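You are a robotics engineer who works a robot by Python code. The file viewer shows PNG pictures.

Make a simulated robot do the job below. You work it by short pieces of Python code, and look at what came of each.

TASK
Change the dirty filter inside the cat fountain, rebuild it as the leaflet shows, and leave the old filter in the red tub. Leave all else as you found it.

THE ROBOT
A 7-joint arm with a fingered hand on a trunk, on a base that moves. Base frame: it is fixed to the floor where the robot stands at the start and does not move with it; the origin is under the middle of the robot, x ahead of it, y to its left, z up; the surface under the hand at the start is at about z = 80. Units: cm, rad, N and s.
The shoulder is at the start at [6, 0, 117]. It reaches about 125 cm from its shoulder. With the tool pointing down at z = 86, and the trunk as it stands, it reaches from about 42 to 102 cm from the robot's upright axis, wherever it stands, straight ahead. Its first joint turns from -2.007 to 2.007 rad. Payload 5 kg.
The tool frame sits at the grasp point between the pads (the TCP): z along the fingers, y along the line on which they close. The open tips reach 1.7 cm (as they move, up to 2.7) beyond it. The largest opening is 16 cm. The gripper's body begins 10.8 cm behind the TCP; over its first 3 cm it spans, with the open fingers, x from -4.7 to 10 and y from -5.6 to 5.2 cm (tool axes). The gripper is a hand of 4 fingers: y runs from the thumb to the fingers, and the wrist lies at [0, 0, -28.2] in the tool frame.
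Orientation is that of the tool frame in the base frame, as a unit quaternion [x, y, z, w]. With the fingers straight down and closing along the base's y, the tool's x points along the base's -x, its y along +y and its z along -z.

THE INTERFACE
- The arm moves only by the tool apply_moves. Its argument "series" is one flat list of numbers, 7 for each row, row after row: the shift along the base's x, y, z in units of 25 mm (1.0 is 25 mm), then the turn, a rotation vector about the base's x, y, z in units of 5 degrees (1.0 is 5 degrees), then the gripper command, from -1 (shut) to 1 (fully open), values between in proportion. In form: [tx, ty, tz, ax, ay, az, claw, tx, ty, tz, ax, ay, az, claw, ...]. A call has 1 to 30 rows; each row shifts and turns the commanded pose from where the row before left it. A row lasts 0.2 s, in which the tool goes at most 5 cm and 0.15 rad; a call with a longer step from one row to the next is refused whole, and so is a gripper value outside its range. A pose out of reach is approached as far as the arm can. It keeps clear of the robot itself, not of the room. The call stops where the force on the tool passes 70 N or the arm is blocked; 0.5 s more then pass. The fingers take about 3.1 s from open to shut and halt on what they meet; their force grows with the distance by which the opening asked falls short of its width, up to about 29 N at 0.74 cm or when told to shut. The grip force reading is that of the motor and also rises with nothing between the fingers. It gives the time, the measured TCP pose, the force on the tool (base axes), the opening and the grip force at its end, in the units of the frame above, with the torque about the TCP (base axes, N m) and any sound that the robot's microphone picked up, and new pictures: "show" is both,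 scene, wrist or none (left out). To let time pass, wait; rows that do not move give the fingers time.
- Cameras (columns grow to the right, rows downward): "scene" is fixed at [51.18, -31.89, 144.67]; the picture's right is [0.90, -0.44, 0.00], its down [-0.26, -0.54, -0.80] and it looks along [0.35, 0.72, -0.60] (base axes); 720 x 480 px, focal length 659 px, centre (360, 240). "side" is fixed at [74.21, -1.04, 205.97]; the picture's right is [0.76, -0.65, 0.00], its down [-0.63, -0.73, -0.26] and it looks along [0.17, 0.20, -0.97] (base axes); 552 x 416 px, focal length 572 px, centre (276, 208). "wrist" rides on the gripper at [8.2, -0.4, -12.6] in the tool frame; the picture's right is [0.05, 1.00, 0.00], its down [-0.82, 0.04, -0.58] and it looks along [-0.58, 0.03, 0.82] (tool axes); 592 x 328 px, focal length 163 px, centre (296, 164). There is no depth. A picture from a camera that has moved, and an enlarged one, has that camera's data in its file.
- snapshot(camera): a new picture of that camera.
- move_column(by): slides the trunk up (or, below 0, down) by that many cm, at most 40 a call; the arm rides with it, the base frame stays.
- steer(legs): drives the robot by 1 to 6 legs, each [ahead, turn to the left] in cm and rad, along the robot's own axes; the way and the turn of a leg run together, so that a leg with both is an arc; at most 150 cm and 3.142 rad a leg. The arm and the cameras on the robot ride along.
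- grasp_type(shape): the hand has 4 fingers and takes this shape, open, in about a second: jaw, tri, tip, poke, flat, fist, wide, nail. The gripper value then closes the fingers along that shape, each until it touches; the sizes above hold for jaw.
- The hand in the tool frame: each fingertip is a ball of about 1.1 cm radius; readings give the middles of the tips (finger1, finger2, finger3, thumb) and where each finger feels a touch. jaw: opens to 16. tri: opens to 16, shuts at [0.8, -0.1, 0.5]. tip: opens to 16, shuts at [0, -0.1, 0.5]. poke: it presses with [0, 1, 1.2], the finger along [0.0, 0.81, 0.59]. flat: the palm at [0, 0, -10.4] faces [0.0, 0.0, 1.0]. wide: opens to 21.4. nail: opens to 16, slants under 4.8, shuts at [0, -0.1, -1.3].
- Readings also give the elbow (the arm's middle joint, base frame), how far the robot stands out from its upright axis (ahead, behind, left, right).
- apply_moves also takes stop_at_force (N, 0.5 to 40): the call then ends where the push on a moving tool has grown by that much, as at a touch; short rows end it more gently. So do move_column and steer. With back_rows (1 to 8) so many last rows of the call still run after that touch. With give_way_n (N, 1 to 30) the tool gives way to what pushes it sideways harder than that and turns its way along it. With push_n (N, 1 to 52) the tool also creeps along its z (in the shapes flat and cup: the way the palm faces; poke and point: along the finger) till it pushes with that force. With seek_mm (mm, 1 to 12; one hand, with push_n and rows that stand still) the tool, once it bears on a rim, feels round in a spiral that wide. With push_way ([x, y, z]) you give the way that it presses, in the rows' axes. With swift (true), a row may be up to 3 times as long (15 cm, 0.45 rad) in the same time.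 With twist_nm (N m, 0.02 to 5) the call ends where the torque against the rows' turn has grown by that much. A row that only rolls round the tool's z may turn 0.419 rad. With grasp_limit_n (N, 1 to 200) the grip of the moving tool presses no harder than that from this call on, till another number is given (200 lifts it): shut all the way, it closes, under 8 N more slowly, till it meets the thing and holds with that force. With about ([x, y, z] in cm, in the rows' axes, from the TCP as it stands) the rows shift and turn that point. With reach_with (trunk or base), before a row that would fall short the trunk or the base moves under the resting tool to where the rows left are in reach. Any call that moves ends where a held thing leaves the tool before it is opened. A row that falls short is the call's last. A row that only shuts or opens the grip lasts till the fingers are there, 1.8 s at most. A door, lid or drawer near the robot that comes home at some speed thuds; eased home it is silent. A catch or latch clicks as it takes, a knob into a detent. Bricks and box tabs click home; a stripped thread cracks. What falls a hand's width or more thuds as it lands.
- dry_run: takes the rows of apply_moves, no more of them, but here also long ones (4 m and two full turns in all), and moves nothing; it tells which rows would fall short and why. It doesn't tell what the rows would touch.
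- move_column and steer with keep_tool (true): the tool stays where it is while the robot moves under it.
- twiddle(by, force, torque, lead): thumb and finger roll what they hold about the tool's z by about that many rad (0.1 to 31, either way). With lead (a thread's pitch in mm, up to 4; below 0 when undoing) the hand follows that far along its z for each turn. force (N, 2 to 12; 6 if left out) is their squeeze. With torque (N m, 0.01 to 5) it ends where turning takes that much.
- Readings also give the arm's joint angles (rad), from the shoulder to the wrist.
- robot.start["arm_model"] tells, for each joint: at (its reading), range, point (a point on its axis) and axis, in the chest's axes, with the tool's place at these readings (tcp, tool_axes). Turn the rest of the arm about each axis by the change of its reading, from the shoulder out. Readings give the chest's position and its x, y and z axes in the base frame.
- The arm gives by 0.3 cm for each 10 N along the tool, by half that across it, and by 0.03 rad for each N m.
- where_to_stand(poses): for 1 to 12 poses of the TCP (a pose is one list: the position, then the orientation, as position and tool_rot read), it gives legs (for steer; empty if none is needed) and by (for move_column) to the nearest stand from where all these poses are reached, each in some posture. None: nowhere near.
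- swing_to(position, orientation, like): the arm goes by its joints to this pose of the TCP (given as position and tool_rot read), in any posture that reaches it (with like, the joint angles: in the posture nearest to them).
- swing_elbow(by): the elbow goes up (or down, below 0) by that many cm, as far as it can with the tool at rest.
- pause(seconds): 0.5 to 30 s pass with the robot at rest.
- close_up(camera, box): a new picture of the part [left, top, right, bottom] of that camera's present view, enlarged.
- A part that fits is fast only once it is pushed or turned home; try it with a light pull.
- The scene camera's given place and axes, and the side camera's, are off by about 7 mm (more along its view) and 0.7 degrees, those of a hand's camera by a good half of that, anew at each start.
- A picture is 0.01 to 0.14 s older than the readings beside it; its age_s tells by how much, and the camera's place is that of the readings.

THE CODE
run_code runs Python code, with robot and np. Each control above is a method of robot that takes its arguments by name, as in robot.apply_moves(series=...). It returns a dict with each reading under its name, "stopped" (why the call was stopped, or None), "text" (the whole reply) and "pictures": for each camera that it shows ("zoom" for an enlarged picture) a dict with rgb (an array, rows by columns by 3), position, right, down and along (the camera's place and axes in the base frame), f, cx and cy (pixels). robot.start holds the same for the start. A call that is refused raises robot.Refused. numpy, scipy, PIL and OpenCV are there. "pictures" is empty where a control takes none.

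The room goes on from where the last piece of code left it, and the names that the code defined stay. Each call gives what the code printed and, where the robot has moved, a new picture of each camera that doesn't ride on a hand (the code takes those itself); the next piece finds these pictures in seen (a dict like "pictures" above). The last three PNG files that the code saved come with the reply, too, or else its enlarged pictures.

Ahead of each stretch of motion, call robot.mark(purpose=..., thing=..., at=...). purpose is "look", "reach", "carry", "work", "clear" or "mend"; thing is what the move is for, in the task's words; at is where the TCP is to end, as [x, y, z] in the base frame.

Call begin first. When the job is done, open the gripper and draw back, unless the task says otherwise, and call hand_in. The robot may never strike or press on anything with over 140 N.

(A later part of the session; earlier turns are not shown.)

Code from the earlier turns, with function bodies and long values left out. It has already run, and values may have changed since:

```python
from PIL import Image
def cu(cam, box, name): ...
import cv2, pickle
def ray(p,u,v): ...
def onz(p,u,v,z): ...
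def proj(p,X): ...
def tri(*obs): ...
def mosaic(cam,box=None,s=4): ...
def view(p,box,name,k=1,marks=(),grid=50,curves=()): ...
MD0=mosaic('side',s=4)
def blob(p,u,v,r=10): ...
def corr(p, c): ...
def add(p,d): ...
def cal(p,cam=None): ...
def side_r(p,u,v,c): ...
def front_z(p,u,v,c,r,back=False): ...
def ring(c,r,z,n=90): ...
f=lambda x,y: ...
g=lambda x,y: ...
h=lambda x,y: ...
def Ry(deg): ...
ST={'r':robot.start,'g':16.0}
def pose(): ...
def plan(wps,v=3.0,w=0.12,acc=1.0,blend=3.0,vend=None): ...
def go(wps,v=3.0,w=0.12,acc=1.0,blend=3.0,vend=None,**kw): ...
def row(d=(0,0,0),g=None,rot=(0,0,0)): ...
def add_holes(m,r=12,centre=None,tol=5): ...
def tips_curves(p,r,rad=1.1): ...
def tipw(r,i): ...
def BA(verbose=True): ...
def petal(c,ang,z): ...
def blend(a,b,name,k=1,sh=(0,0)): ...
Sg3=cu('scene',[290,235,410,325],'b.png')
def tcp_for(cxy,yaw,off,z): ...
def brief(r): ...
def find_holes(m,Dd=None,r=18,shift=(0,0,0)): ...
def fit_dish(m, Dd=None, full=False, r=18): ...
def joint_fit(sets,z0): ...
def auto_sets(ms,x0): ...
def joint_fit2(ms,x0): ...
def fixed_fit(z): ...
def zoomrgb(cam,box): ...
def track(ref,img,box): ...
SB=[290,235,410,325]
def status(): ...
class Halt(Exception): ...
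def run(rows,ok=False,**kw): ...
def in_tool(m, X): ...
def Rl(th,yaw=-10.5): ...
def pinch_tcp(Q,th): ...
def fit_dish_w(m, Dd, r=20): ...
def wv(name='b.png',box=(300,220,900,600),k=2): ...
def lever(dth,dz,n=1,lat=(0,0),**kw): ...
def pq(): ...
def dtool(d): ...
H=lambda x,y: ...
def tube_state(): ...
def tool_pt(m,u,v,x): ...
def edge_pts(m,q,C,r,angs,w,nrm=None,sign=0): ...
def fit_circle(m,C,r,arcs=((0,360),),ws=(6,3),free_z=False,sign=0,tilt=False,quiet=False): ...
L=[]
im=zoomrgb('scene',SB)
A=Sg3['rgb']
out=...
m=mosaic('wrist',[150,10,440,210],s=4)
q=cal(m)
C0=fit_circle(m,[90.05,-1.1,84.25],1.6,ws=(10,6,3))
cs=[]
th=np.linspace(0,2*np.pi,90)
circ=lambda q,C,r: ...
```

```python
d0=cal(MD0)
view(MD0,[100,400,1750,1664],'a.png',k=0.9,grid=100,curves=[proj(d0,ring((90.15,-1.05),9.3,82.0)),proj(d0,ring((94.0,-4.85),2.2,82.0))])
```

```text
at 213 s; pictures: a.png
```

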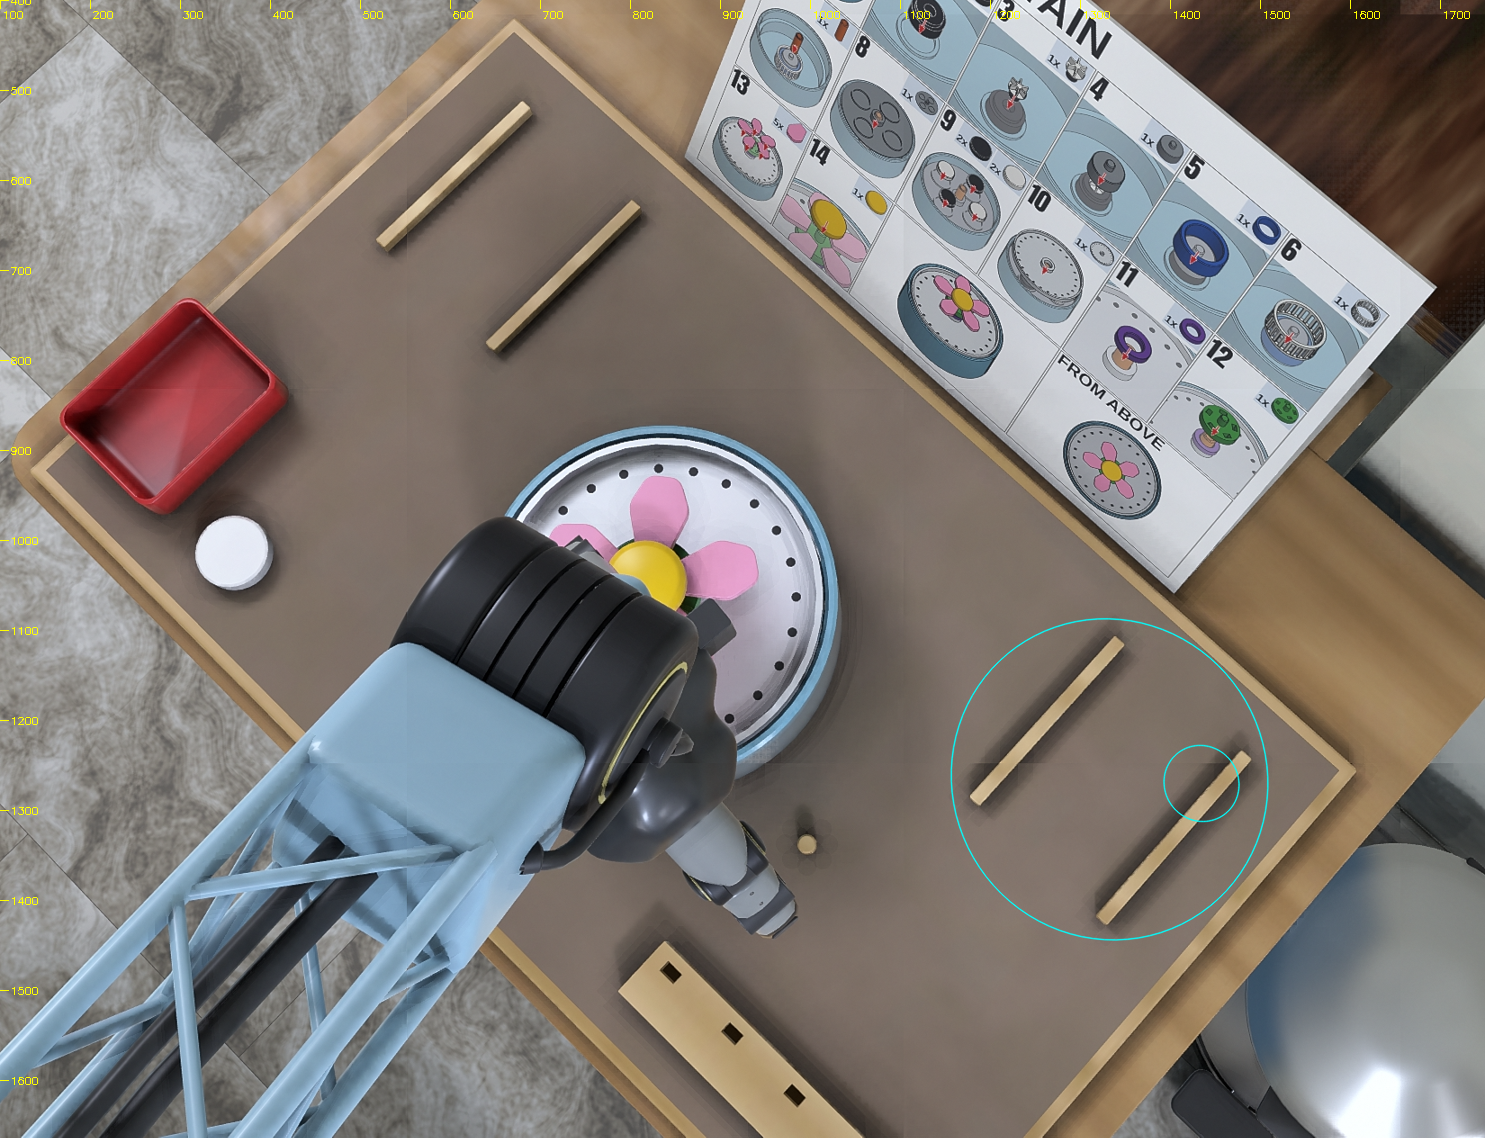

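```python
p,R=pose()
TRAY_TCP=p.copy()
robot.mark(purpose='clear',thing='filter tray',at=[float(p[0]),float(p[1]),86.9])
run([row(g=3.4),row(g=4.2),row((0,0,0.3),g=4.6)],ok=True)
p1,_=pose()
tgt=p+[3.82,-3.82,0]
robot.mark(purpose='reach',thing='dirty filter',at=[float(tgt[0]),float(tgt[1]),84.3])
go([([p[0],p[1],87.2],0,4.8),([tgt[0],tgt[1],87.2],0,5.3),([tgt[0],tgt[1],86.0],0,5.3)],v=2.0,blend=1.2)
m=wv('a.png',(250,200,950,640),2);MW40=m
C=fit_circle(m,[tgt[0]+0.15,tgt[1]+0.13,83.72],2.05,ws=(10,6,3))
q=cal(m);view(m,(250,200,950,640),'a.png',k=2,curves=[proj(q,ring(C,2.05,C[2])),proj(q,ring(C,2.64,82.82))])
print(ST['r']['fingertips'])
```

```text
t 214.4 stop  pos [90.05, -0.99, 84.63] rot [ 0.   -0.11 -0.34] F [0.1, 0.4, 0.5] T [-0.02, -0.01, 0.02] gap 4.37 gf 0.0
t 216.3 stop  pos [93.91, -5.06, 86.07] rot [0.11 0.23 0.34] F [0.3, 1.2, 0.2] T [-0.01, -0.01, 0.02] gap 5.02 gf 0.0
   circle [94.   -5.07 83.72] inl 0.36  ('tool', array([-0.05,  0.09,  2.24]))
[[3.02, 12.46, -1.52], [0.01, 3.62, 0.67], [-3.01, 12.51, -1.56], [0.02, -3.93, 0.43]]
at 216 s; pictures: scene, side, a.png
```

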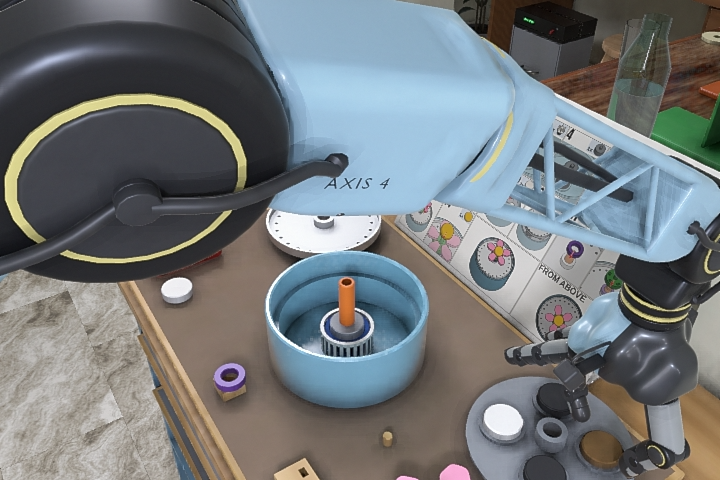

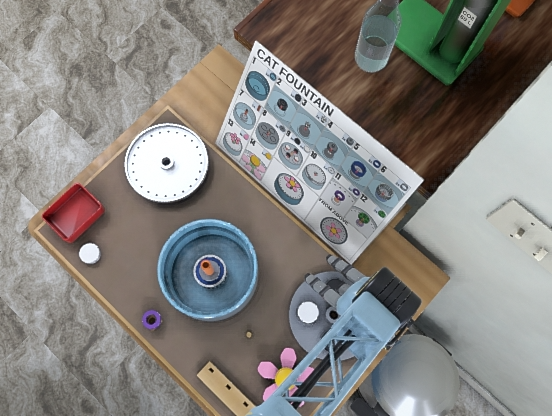

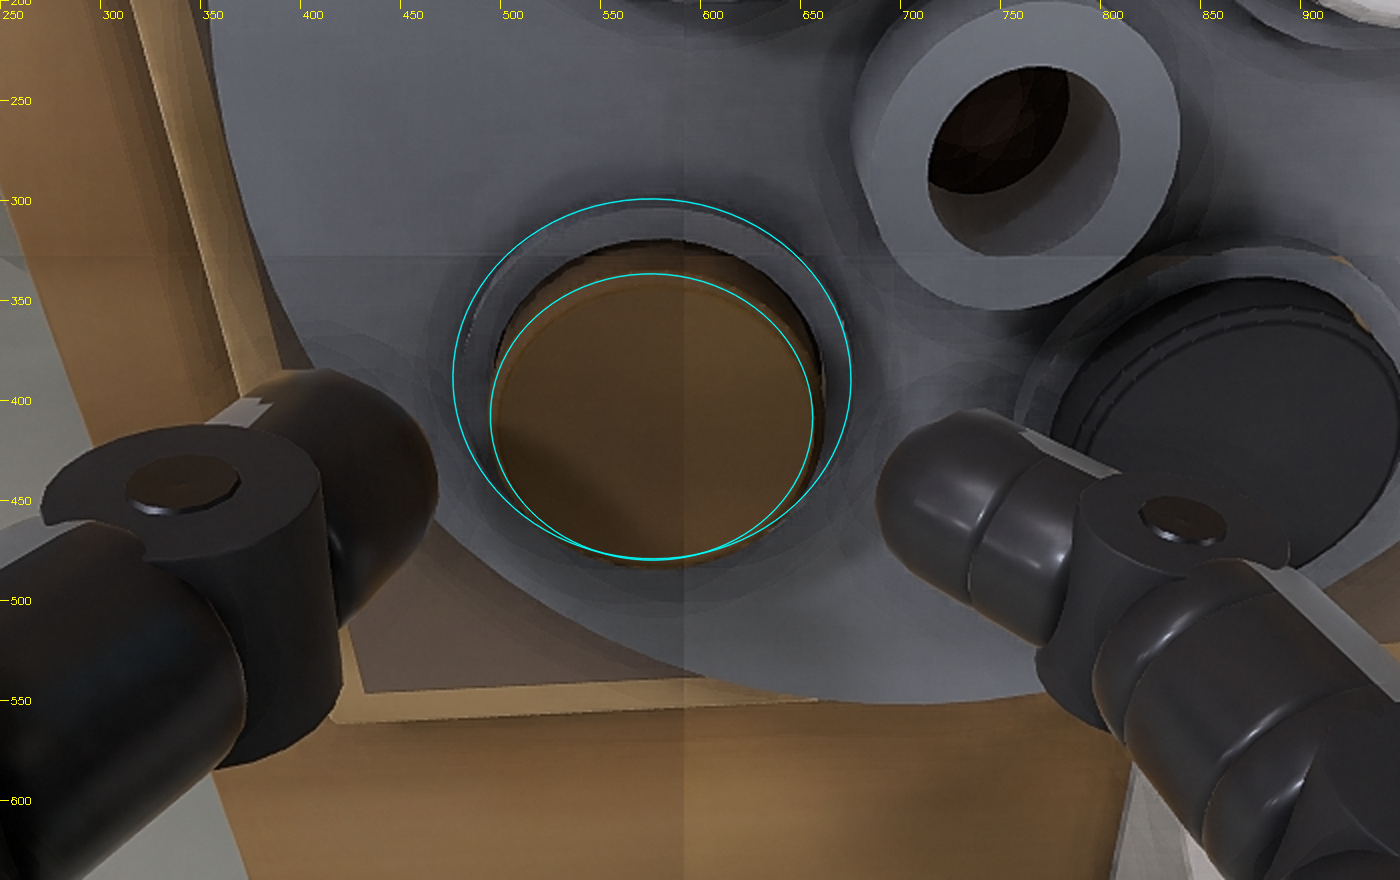

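```python
p,R=pose()
go([([p[0]+0.05,p[1],84.3],0,5.3)],v=0.5,stop_at_force=2.5)
m=wv('a.png',(250,200,950,640),2);MW41=m
C=fit_circle(m,[94.05,-5.05,83.72],2.03,ws=(8,5,3))
print(ST['r']['fingertips'],ST['r']['touch'])
a=robot.close_up(camera='scene',box=[520,380,670,480])['pictures']['zoom'];Image.fromarray(a['rgb']).resize((1440,960),Image.BICUBIC).save('b.png')
```

```text
t 217.7 stop  pos [93.94, -4.89, 84.35] rot [-0.23 -0.34 -0.23] F [-0.3, 0.1, 1.9] T [0.07, 0.0, 0.0] gap 5.02 gf 0.0
    {'touch': [None, [0.35, 3.58, 1.92], None, None]}
   circle [94.06 -4.96 83.72] inl 0.68  ('tool', array([-0.14,  0.03,  0.49]))
[[3.02, 12.46, -1.52], [0.01, 3.62, 0.67], [-3.01, 12.51, -1.56], [0.02, -3.93, 0.43]] [None, [0.35, 3.58, 1.92], None, None]
at 218 s; pictures: scene, side, a.png, b.png
```

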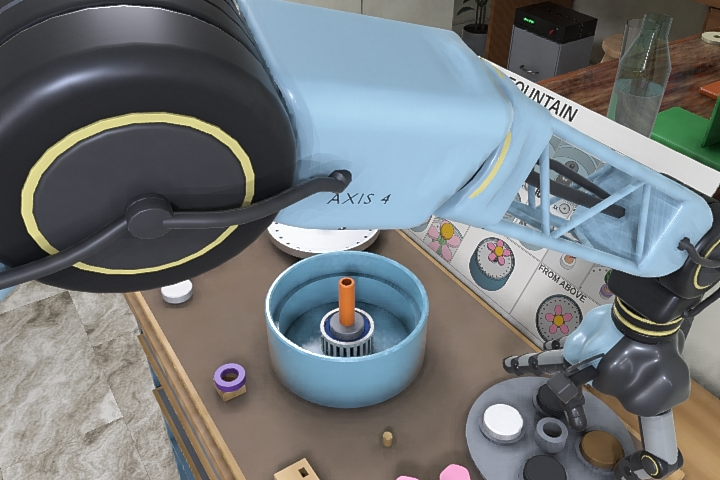

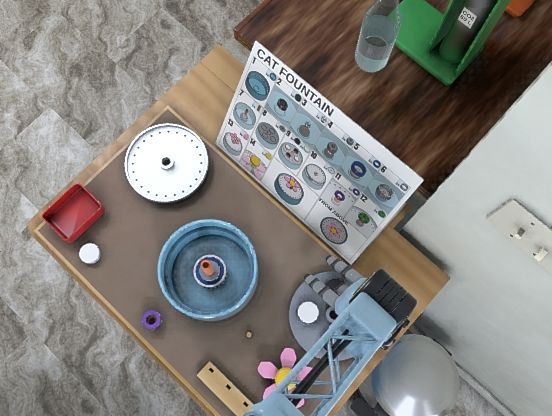

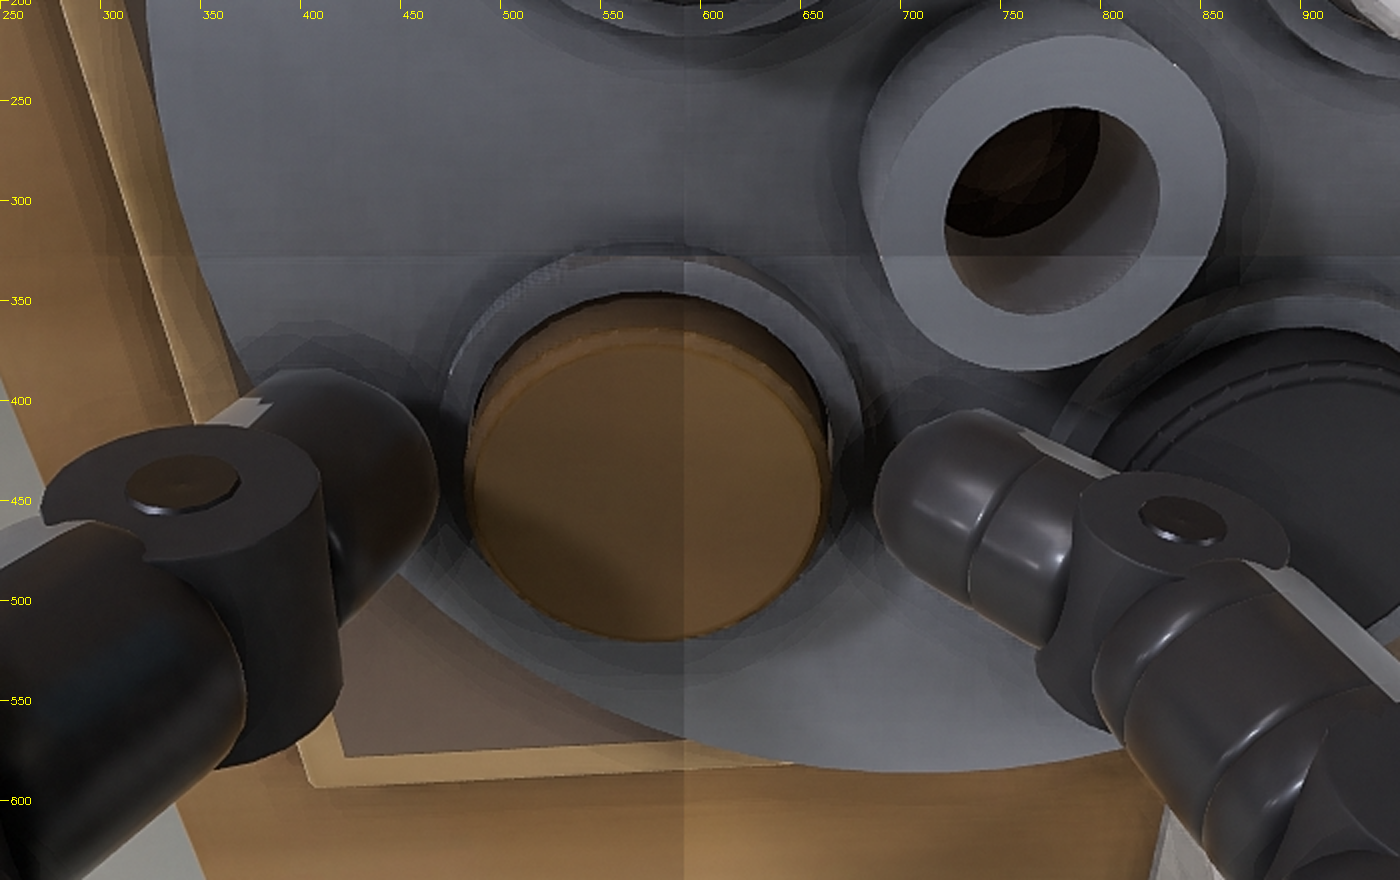

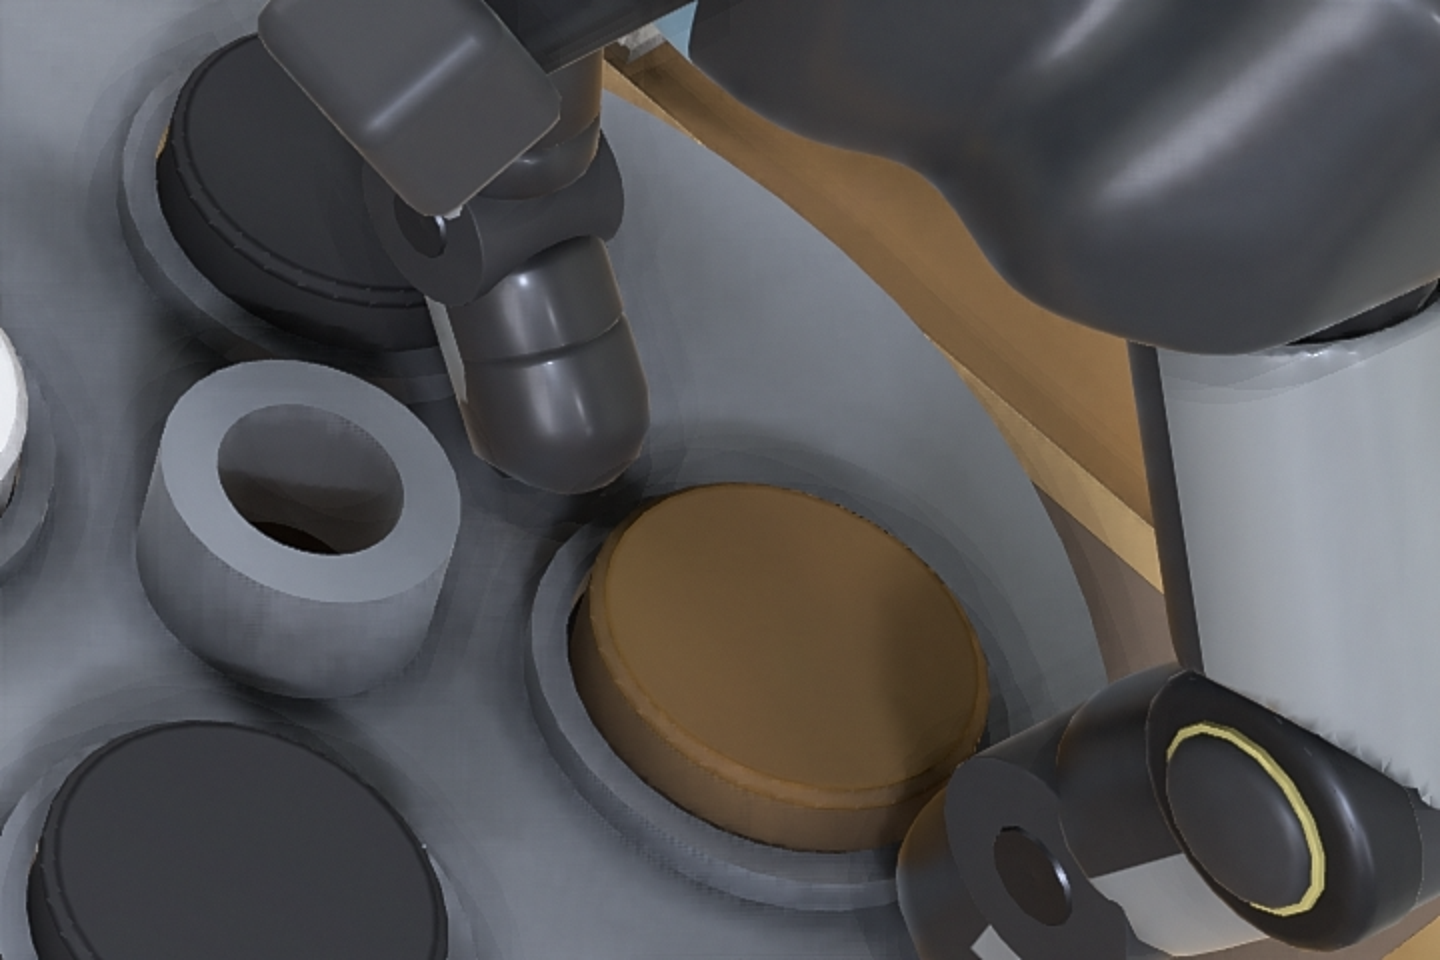

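```python
p,R=pose()
robot.mark(purpose='reach',thing='dirty filter',at=[float(x) for x in p])
run([row((0,0,-0.04),g=4.6,rot=(1.2,0,0)),row(g=4.0),row(g=3.4),row(g=3.4),row(g=3.4)],ok=True,grasp_limit_n=9)
print(ST['r']['fingertips'],ST['r']['touch'])
m=wv('a.png',(250,200,950,640),2);MW42=m
C=fit_circle(m,[94.05,-5.0,83.72],2.03,ws=(8,5,3))
```

```text
t 219.3 stop  pos [93.95, -4.98, 84.31] rot [ 0.69 -0.34 -0.23] F [-0.1, -0.8, 2.6] T [-0.02, 0.0, 0.0] gap 4.07 gf 8.4
    {'mean force': [-0.17, 0.11, 3.17], 'touch': [None, [-0.08, 2.3, 0.85], None, [0.03, -2.4, 0.86]]}
[[3.08, 10.37, 0.01], [0.01, 2.99, 0.55], [-2.99, 10.29, 0.12], [0.04, -3.3, 0.35]] [None, [-0.08, 2.3, 0.85], None, [0.03, -2.4, 0.86]]
   circle [94.07 -4.96 83.72] inl 0.56  ('tool', array([-0.2 ,  0.17,  0.54]))
at 219 s; pictures: scene, side, a.png
```

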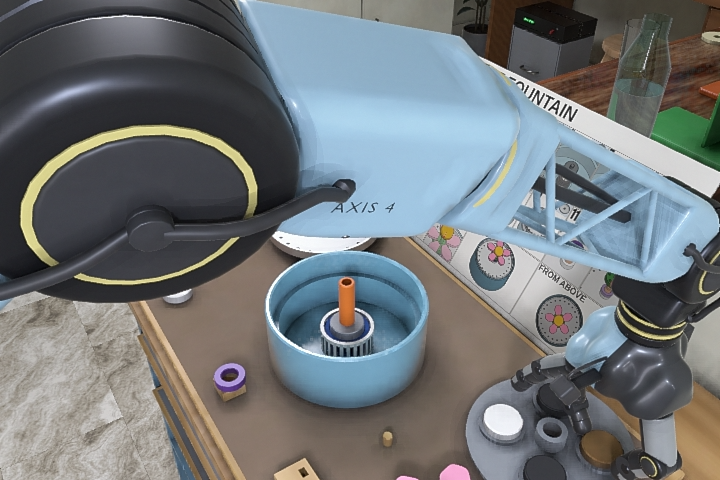

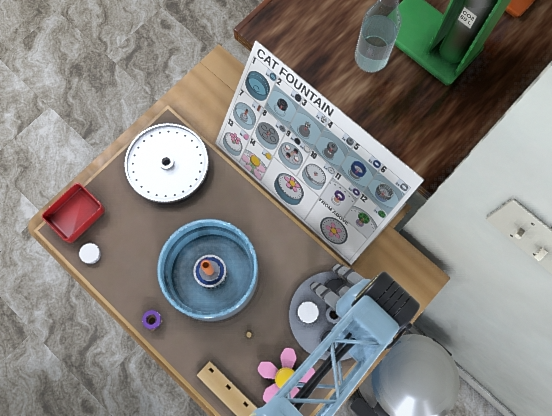

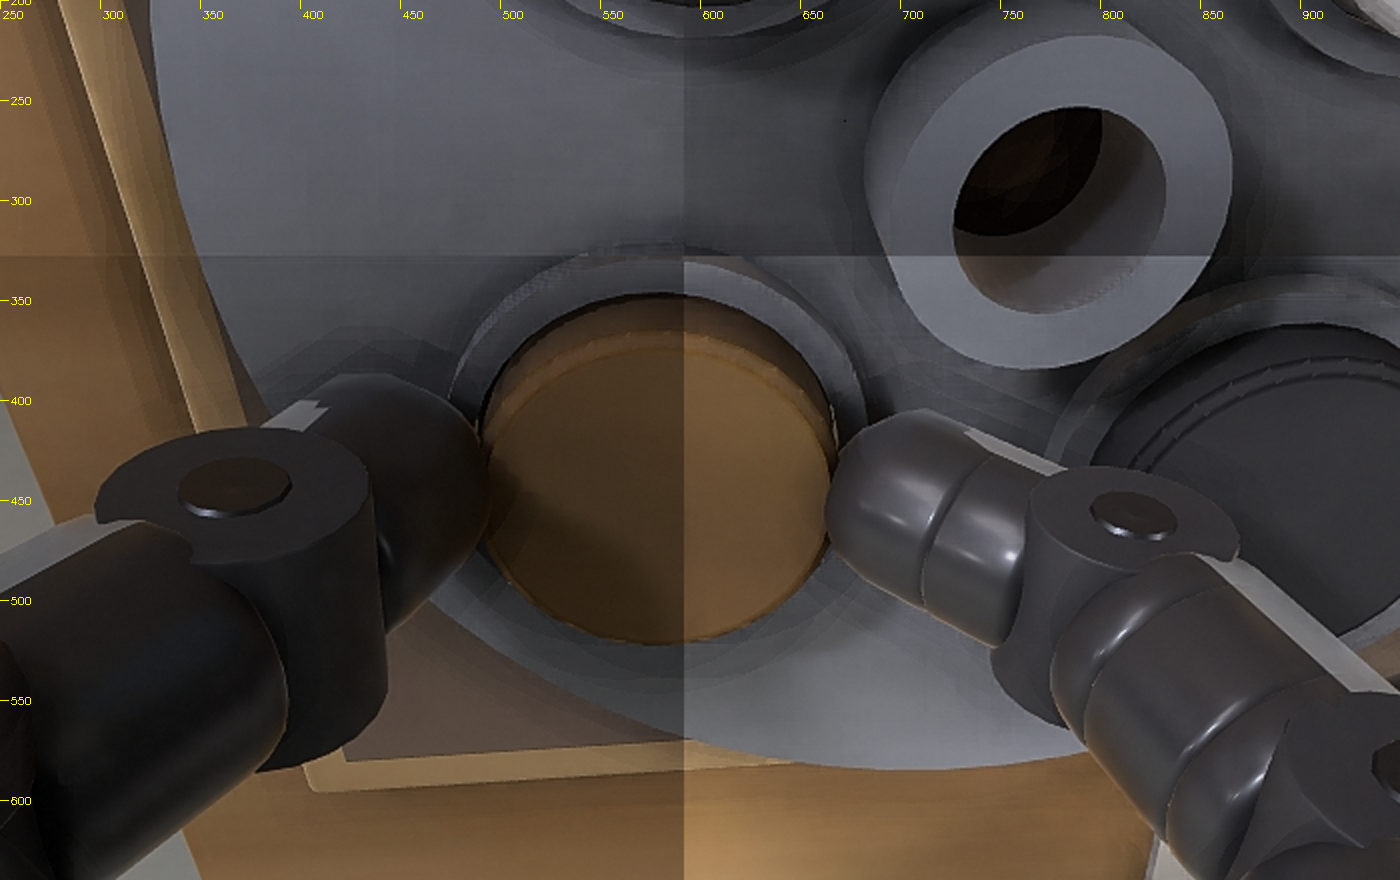

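```python
p,R=pose()
POCK_TCP=p.copy()
robot.mark(purpose='carry',thing='dirty filter',at=[61.3,52.4,84.0])
go([([p[0],p[1],p[2]+1.0],None)],v=0.4,ok=True)
print(ST['r']['fingertips'],ST['r']['touch'])
m=wv('a.png',(250,200,950,640),2);MW43=m
a=robot.close_up(camera='scene',box=[450,340,660,480])['pictures']['zoom'];Image.fromarray(a['rgb']).resize((1440,960),Image.BICUBIC).save('b.png')
```

```text
t 220.2 stop  pos [93.94, -4.99, 85.18] rot [ 0.8  -0.34 -0.34] F [-1.0, -0.2, 0.7] T [-0.02, -0.02, 0.0] gap 4.03 gf 8.5
    {'touch': [None, [-0.12, 2.21, 0.47], None, [-0.1, -2.19, 0.55]]}
[[2.98, 10.0, 0.28], [0.01, 2.99, 0.55], [-2.92, 9.46, 0.52], [0.04, -3.3, 0.35]] [None, [-0.12, 2.21, 0.47], None, [-0.1, -2.19, 0.55]]
at 220 s; pictures: scene, side, a.png, b.png
```

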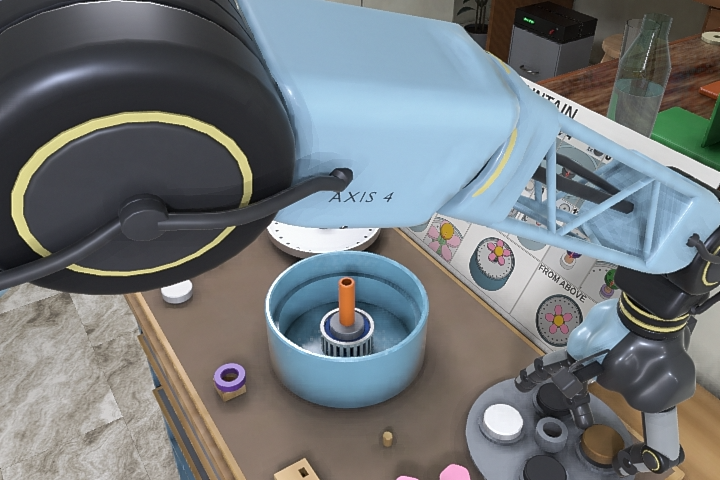

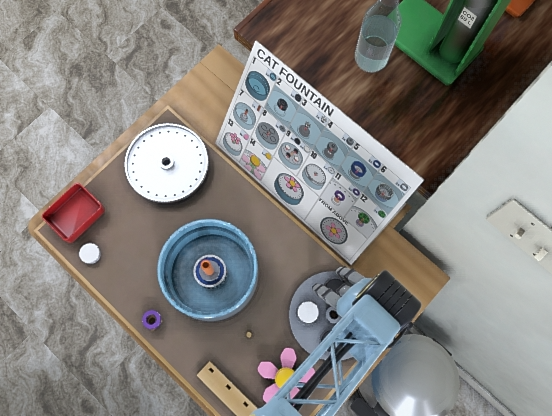

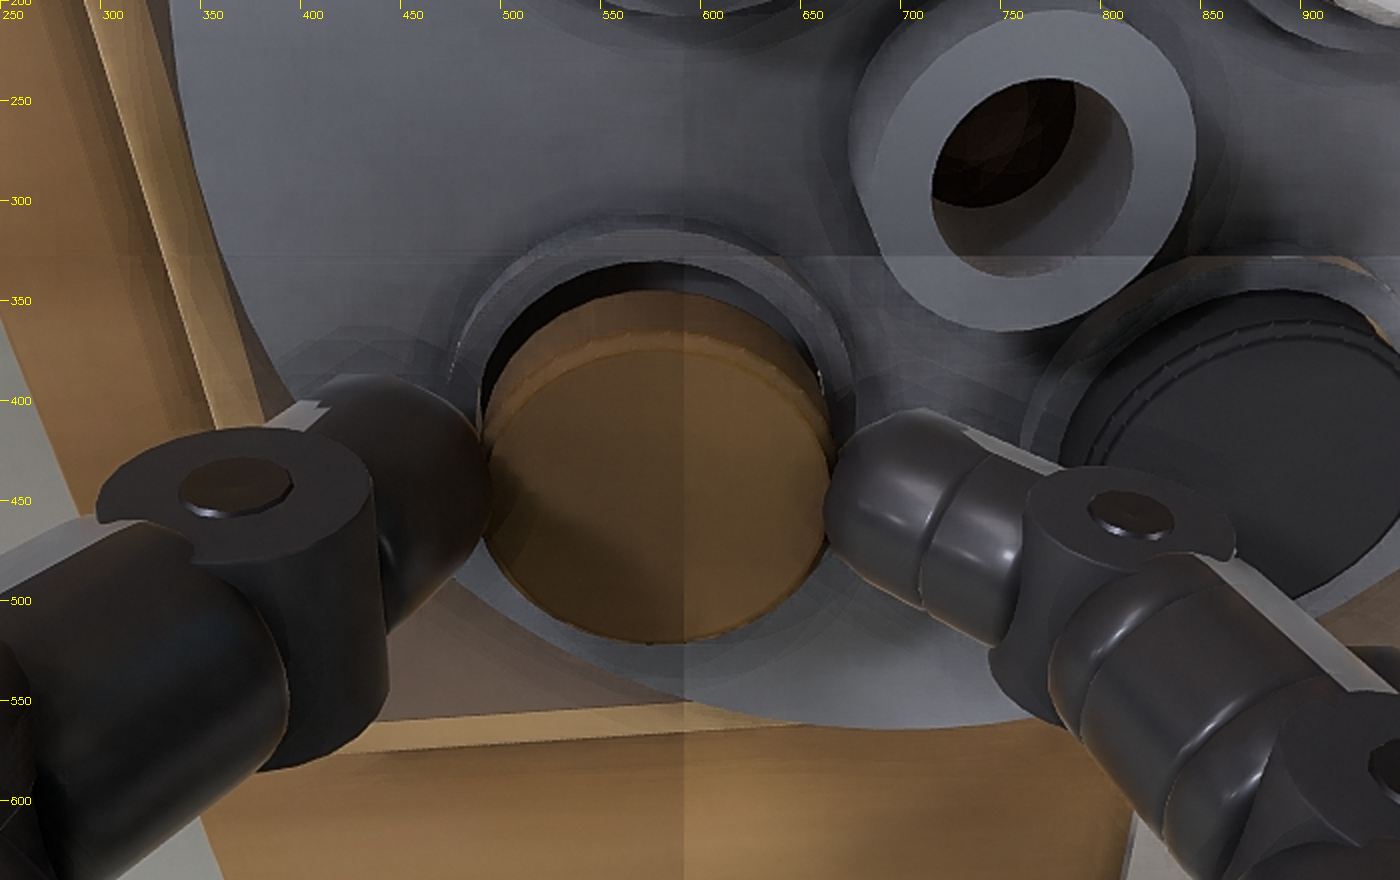

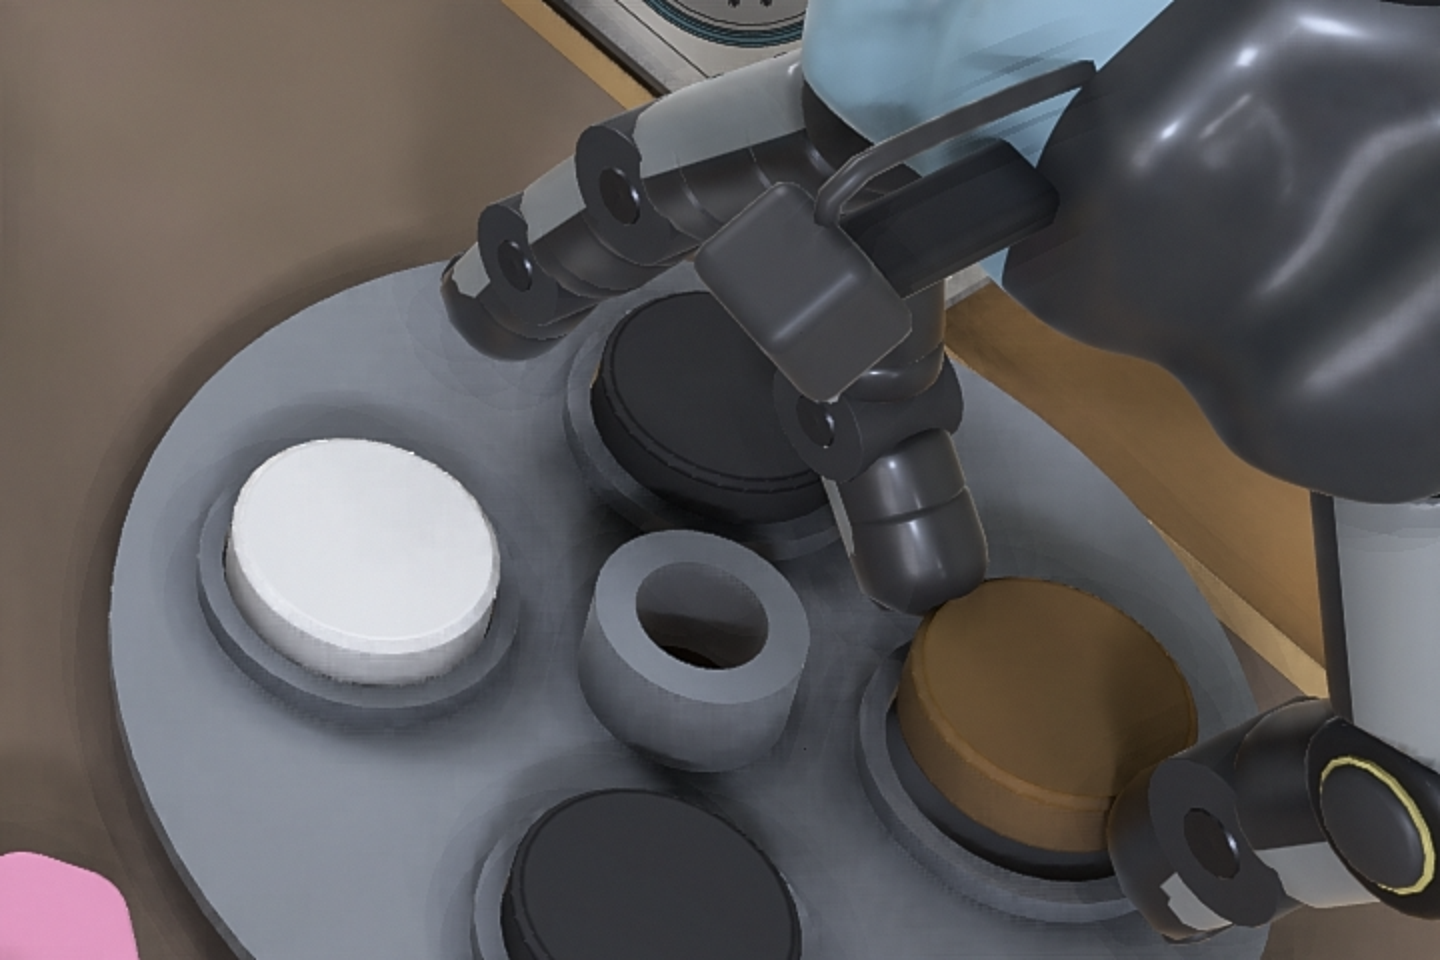

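```python
q=cal(MW43)
def tool_on_x(m,u,v,xt):
    q=cal(m);o,d=ray(q,u,v);a=in_tool(q,o) if False else None
    A=in_tool(m,o);B=in_tool(m,o+d*10);t=(xt-A[0])/(B[0]-A[0]);return A+t*(B-A)
for nm,u,v,xt in (('f dip',815.5,457.5,1.15),('t dip',368,443,1.35),('f dip outer',867,470,1.0),('t dip outer',298,452,1.2),('f nail',735,417,0.9),('t nail',405,403,1.0)):
    print(nm,tool_on_x(MW43,u,v,xt).round(2))
s=robot.close_up(camera='scene',box=[120,200,240,310])['pictures']['zoom'];s['cam']='scene'
d=robot.close_up(camera='side',box=[30,175,130,270])['pictures']['zoom'];d['cam']='side'
Image.fromarray(d['rgb']).resize((1104,832),Image.BICUBIC).save('a.png')
rows=plan([([93.9,-5.0,90.0],2),([88,6,97.0],20),([66,44.5,96.5],85),([61.35,52.45,92],96),([61.35,52.45,87.0],96)],v=4.5,w=0.14,blend=5)
print(len(rows));print(robot.dry_run(series=[float(x) for r_ in rows[:30] for x in r_])['text'])
```

```text
f dip [ 1.15  4.9  -1.36]
t dip [ 1.35 -3.9  -1.88]
f dip outer [ 1.    5.95 -1.51]
t dip outer [ 1.2  -5.17 -2.06]
f nail [0.9  3.7  0.68]
t nail [ 1.   -3.74  0.43]
22
every row is in reach
fingertips at the last pose, as now bent (base frame): [[51.7, 48.4, 86.8], [58.4, 52.2, 86.4], [51.6, 54.5, 86.5], [64.5, 52.8, 86.6]]
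at 220 s; pictures: scene, side, a.png
```

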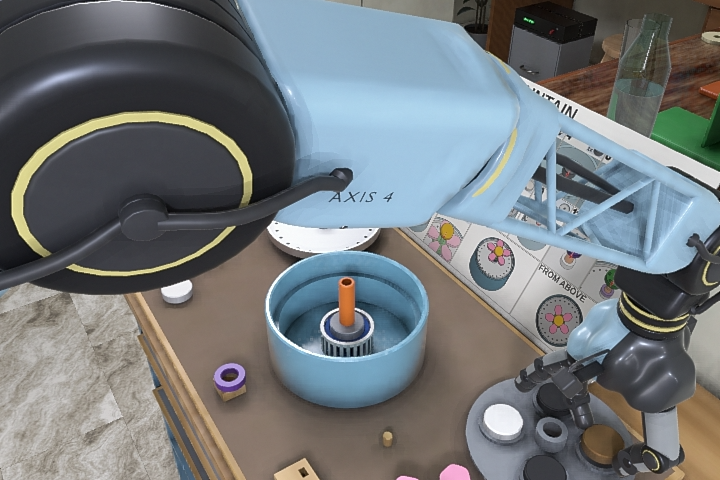

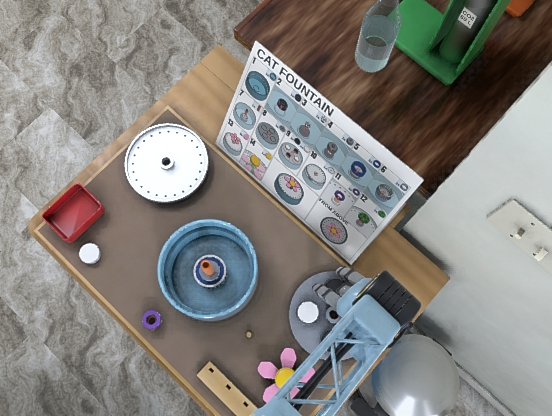

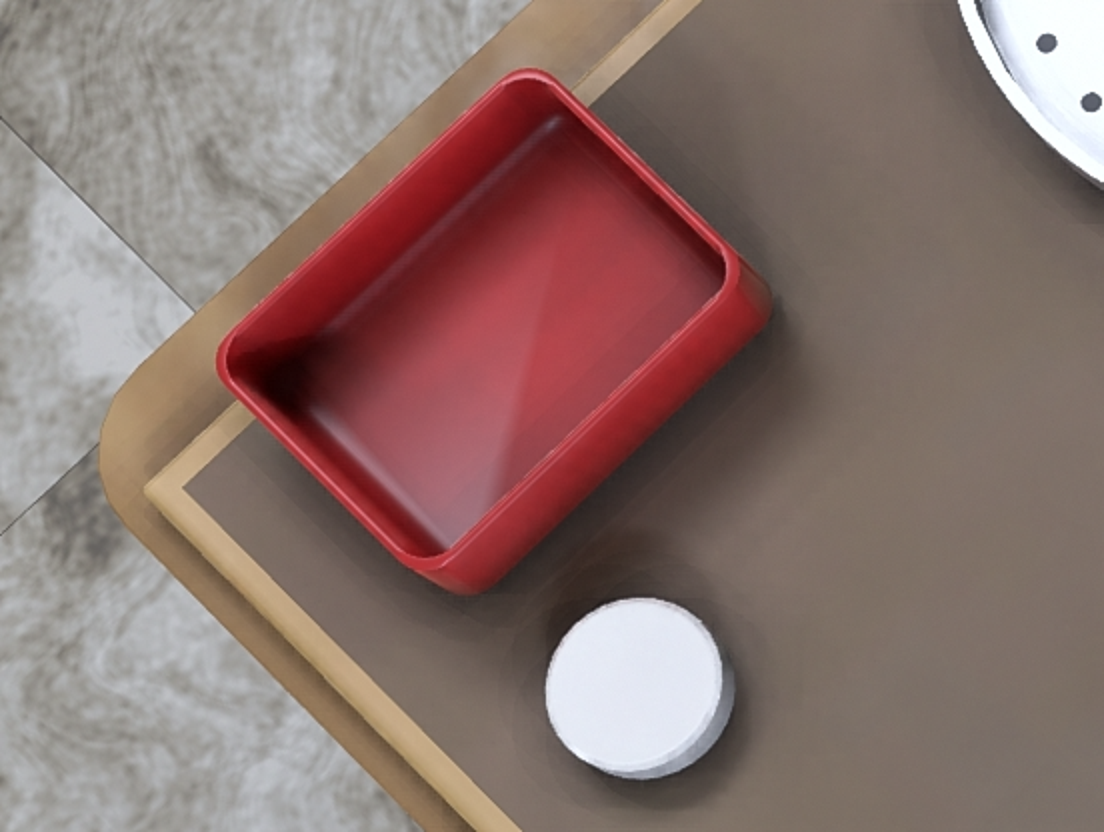

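```python
robot.mark(purpose='carry',thing='dirty filter',at=[61.5,52.45,84.6])
go([([93.9,-5.0,91.0],2),([87.5,6.5,97.0],20),([66.5,43.5,96.5],85),([61.5,52.45,92],96),([61.5,52.45,87.0],96)],v=4.5,w=0.14,blend=5)
print(ST['r']['fingertips'],ST['r']['touch'])
m=mosaic('wrist',[150,10,440,210],s=4);MW44=m;q=cal(m)
TUB=np.array([(55.5,55.9,84.3),(66.2,57.1,84.3),(67.2,49.1,84.3),(56.5,48.0,84.3),(55.5,55.9,84.3)])
view(m,[150,0,1050,760],'a.png',k=1.5,curves=[proj(q,TUB)])
```

```text
t 225.0 stop  pos [61.76, 52.55, 87.16] rot [ 0.13  0.13 95.91] F [-0.2, 0.8, -0.1] T [-0.03, 0.02, -0.02] gap 4.03 gf 9.1
    {'touch': [None, [-0.1, 2.16, 0.68], None, [-0.16, -2.21, 0.58]]}
[[2.98, 10.0, 0.28], [0.01, 2.99, 0.55], [-2.92, 9.46, 0.52], [0.04, -3.3, 0.35]] [None, [-0.1, 2.16, 0.68], None, [-0.16, -2.21, 0.58]]
at 225 s; pictures: scene, side, a.png
```

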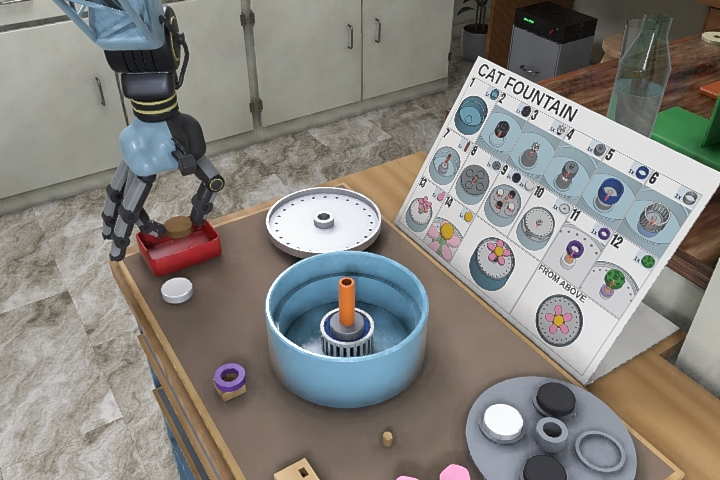

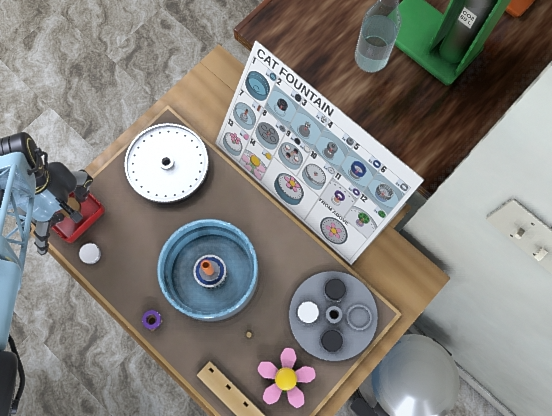

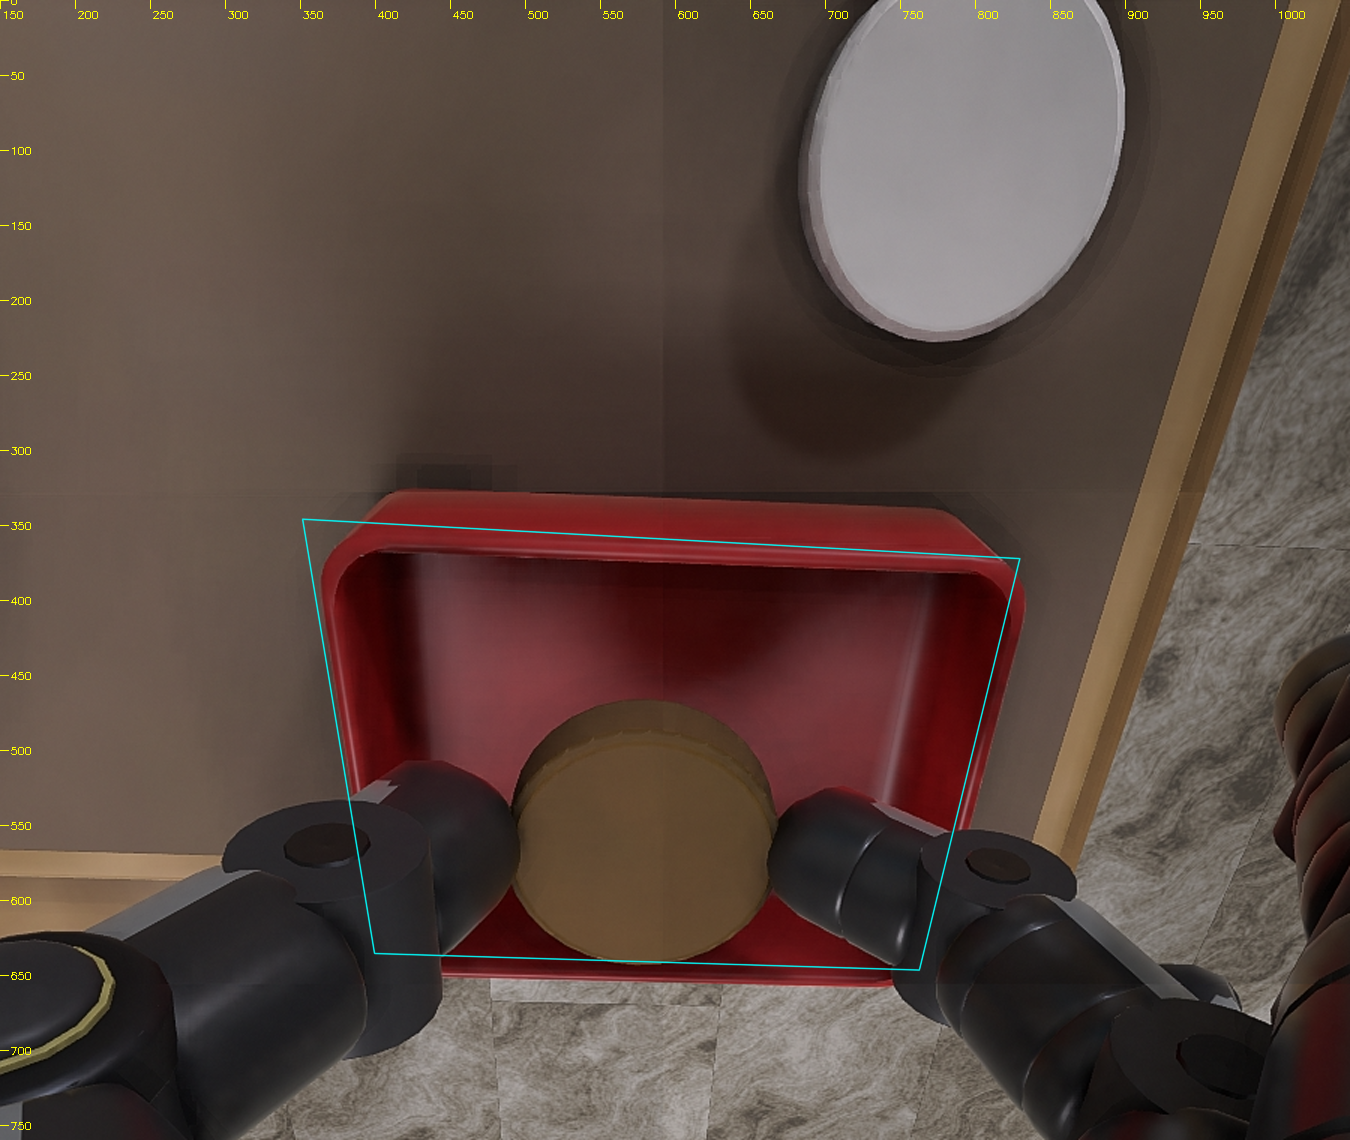

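```python
q=cal(MW44)
def px(x,y,k=1.5,x0=150,y0=0): return x0+x/k,y0+y/k
for z in (84.3,84.6):
    print(z)
    for nm,(x,y) in (('L in',(345,680)),('L in2',(358,780)),('R in',(995,680)),('R in2',(965,800)),('near in',(680,562)),('far out',(660,979)),('near out',(680,545))):
        X=onz(q,*px(x,y),z);print('  ',nm,X.round(2),in_tool(MW44,X).round(2))
mm=mosaic('wrist',[280,0,428,82],s=4)
CF=fit_circle(mm,[58.57,43.0,82.48],2.04,ws=(14,6,3),sign=0)
qq=cal(mm);view(mm,[0,0,592,328],'a.png',k=2,curves=[proj(qq,ring(CF,2.04,CF[2]))])
a=robot.close_up(camera='scene',box=[90,190,240,290])['pictures']['zoom'];Image.fromarray(a['rgb']).resize((1440,960),Image.BICUBIC).save('b.png')
```

```text
84.3
   L in [66.64 51.52 84.3 ] [ 1.64 -4.77  2.73]
   L in2 [66.46 53.32 84.3 ] [-0.17 -4.77  2.73]
   R in [56.18 49.9  84.3 ] [2.18 5.8  2.78]
   R in2 [55.91 52.09 84.3 ] [-0.03  5.85  2.78]
   near in [61.59 48.85 84.3 ] [3.78 0.53 2.75]
   far out [60.58 56.9  84.3 ] [-4.33  0.71  2.75]
   near out [61.64 48.6  84.3 ] [4.03 0.51 2.75]
84.6
   L in [66.57 51.39 84.6 ] [ 1.76 -4.68  2.43]
   L in2 [66.39 53.15 84.6 ] [-0.01 -4.69  2.43]
   R in [56.31 49.8  84.6 ] [2.29 5.68 2.48]
   R in2 [56.04 51.95 84.6 ] [0.13 5.73 2.48]
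   near in [61.62 48.77 84.6 ] [3.86 0.51 2.45]
   far out [60.62 56.66 84.6 ] [-4.09  0.69  2.45]
   near out [61.66 48.53 84.6 ] [4.11 0.49 2.45]
   circle [58.42 43.37 82.48] inl 0.43  ('tool', array([8.91, 4.24, 4.59]))
at 225 s; pictures: a.png, b.png
```

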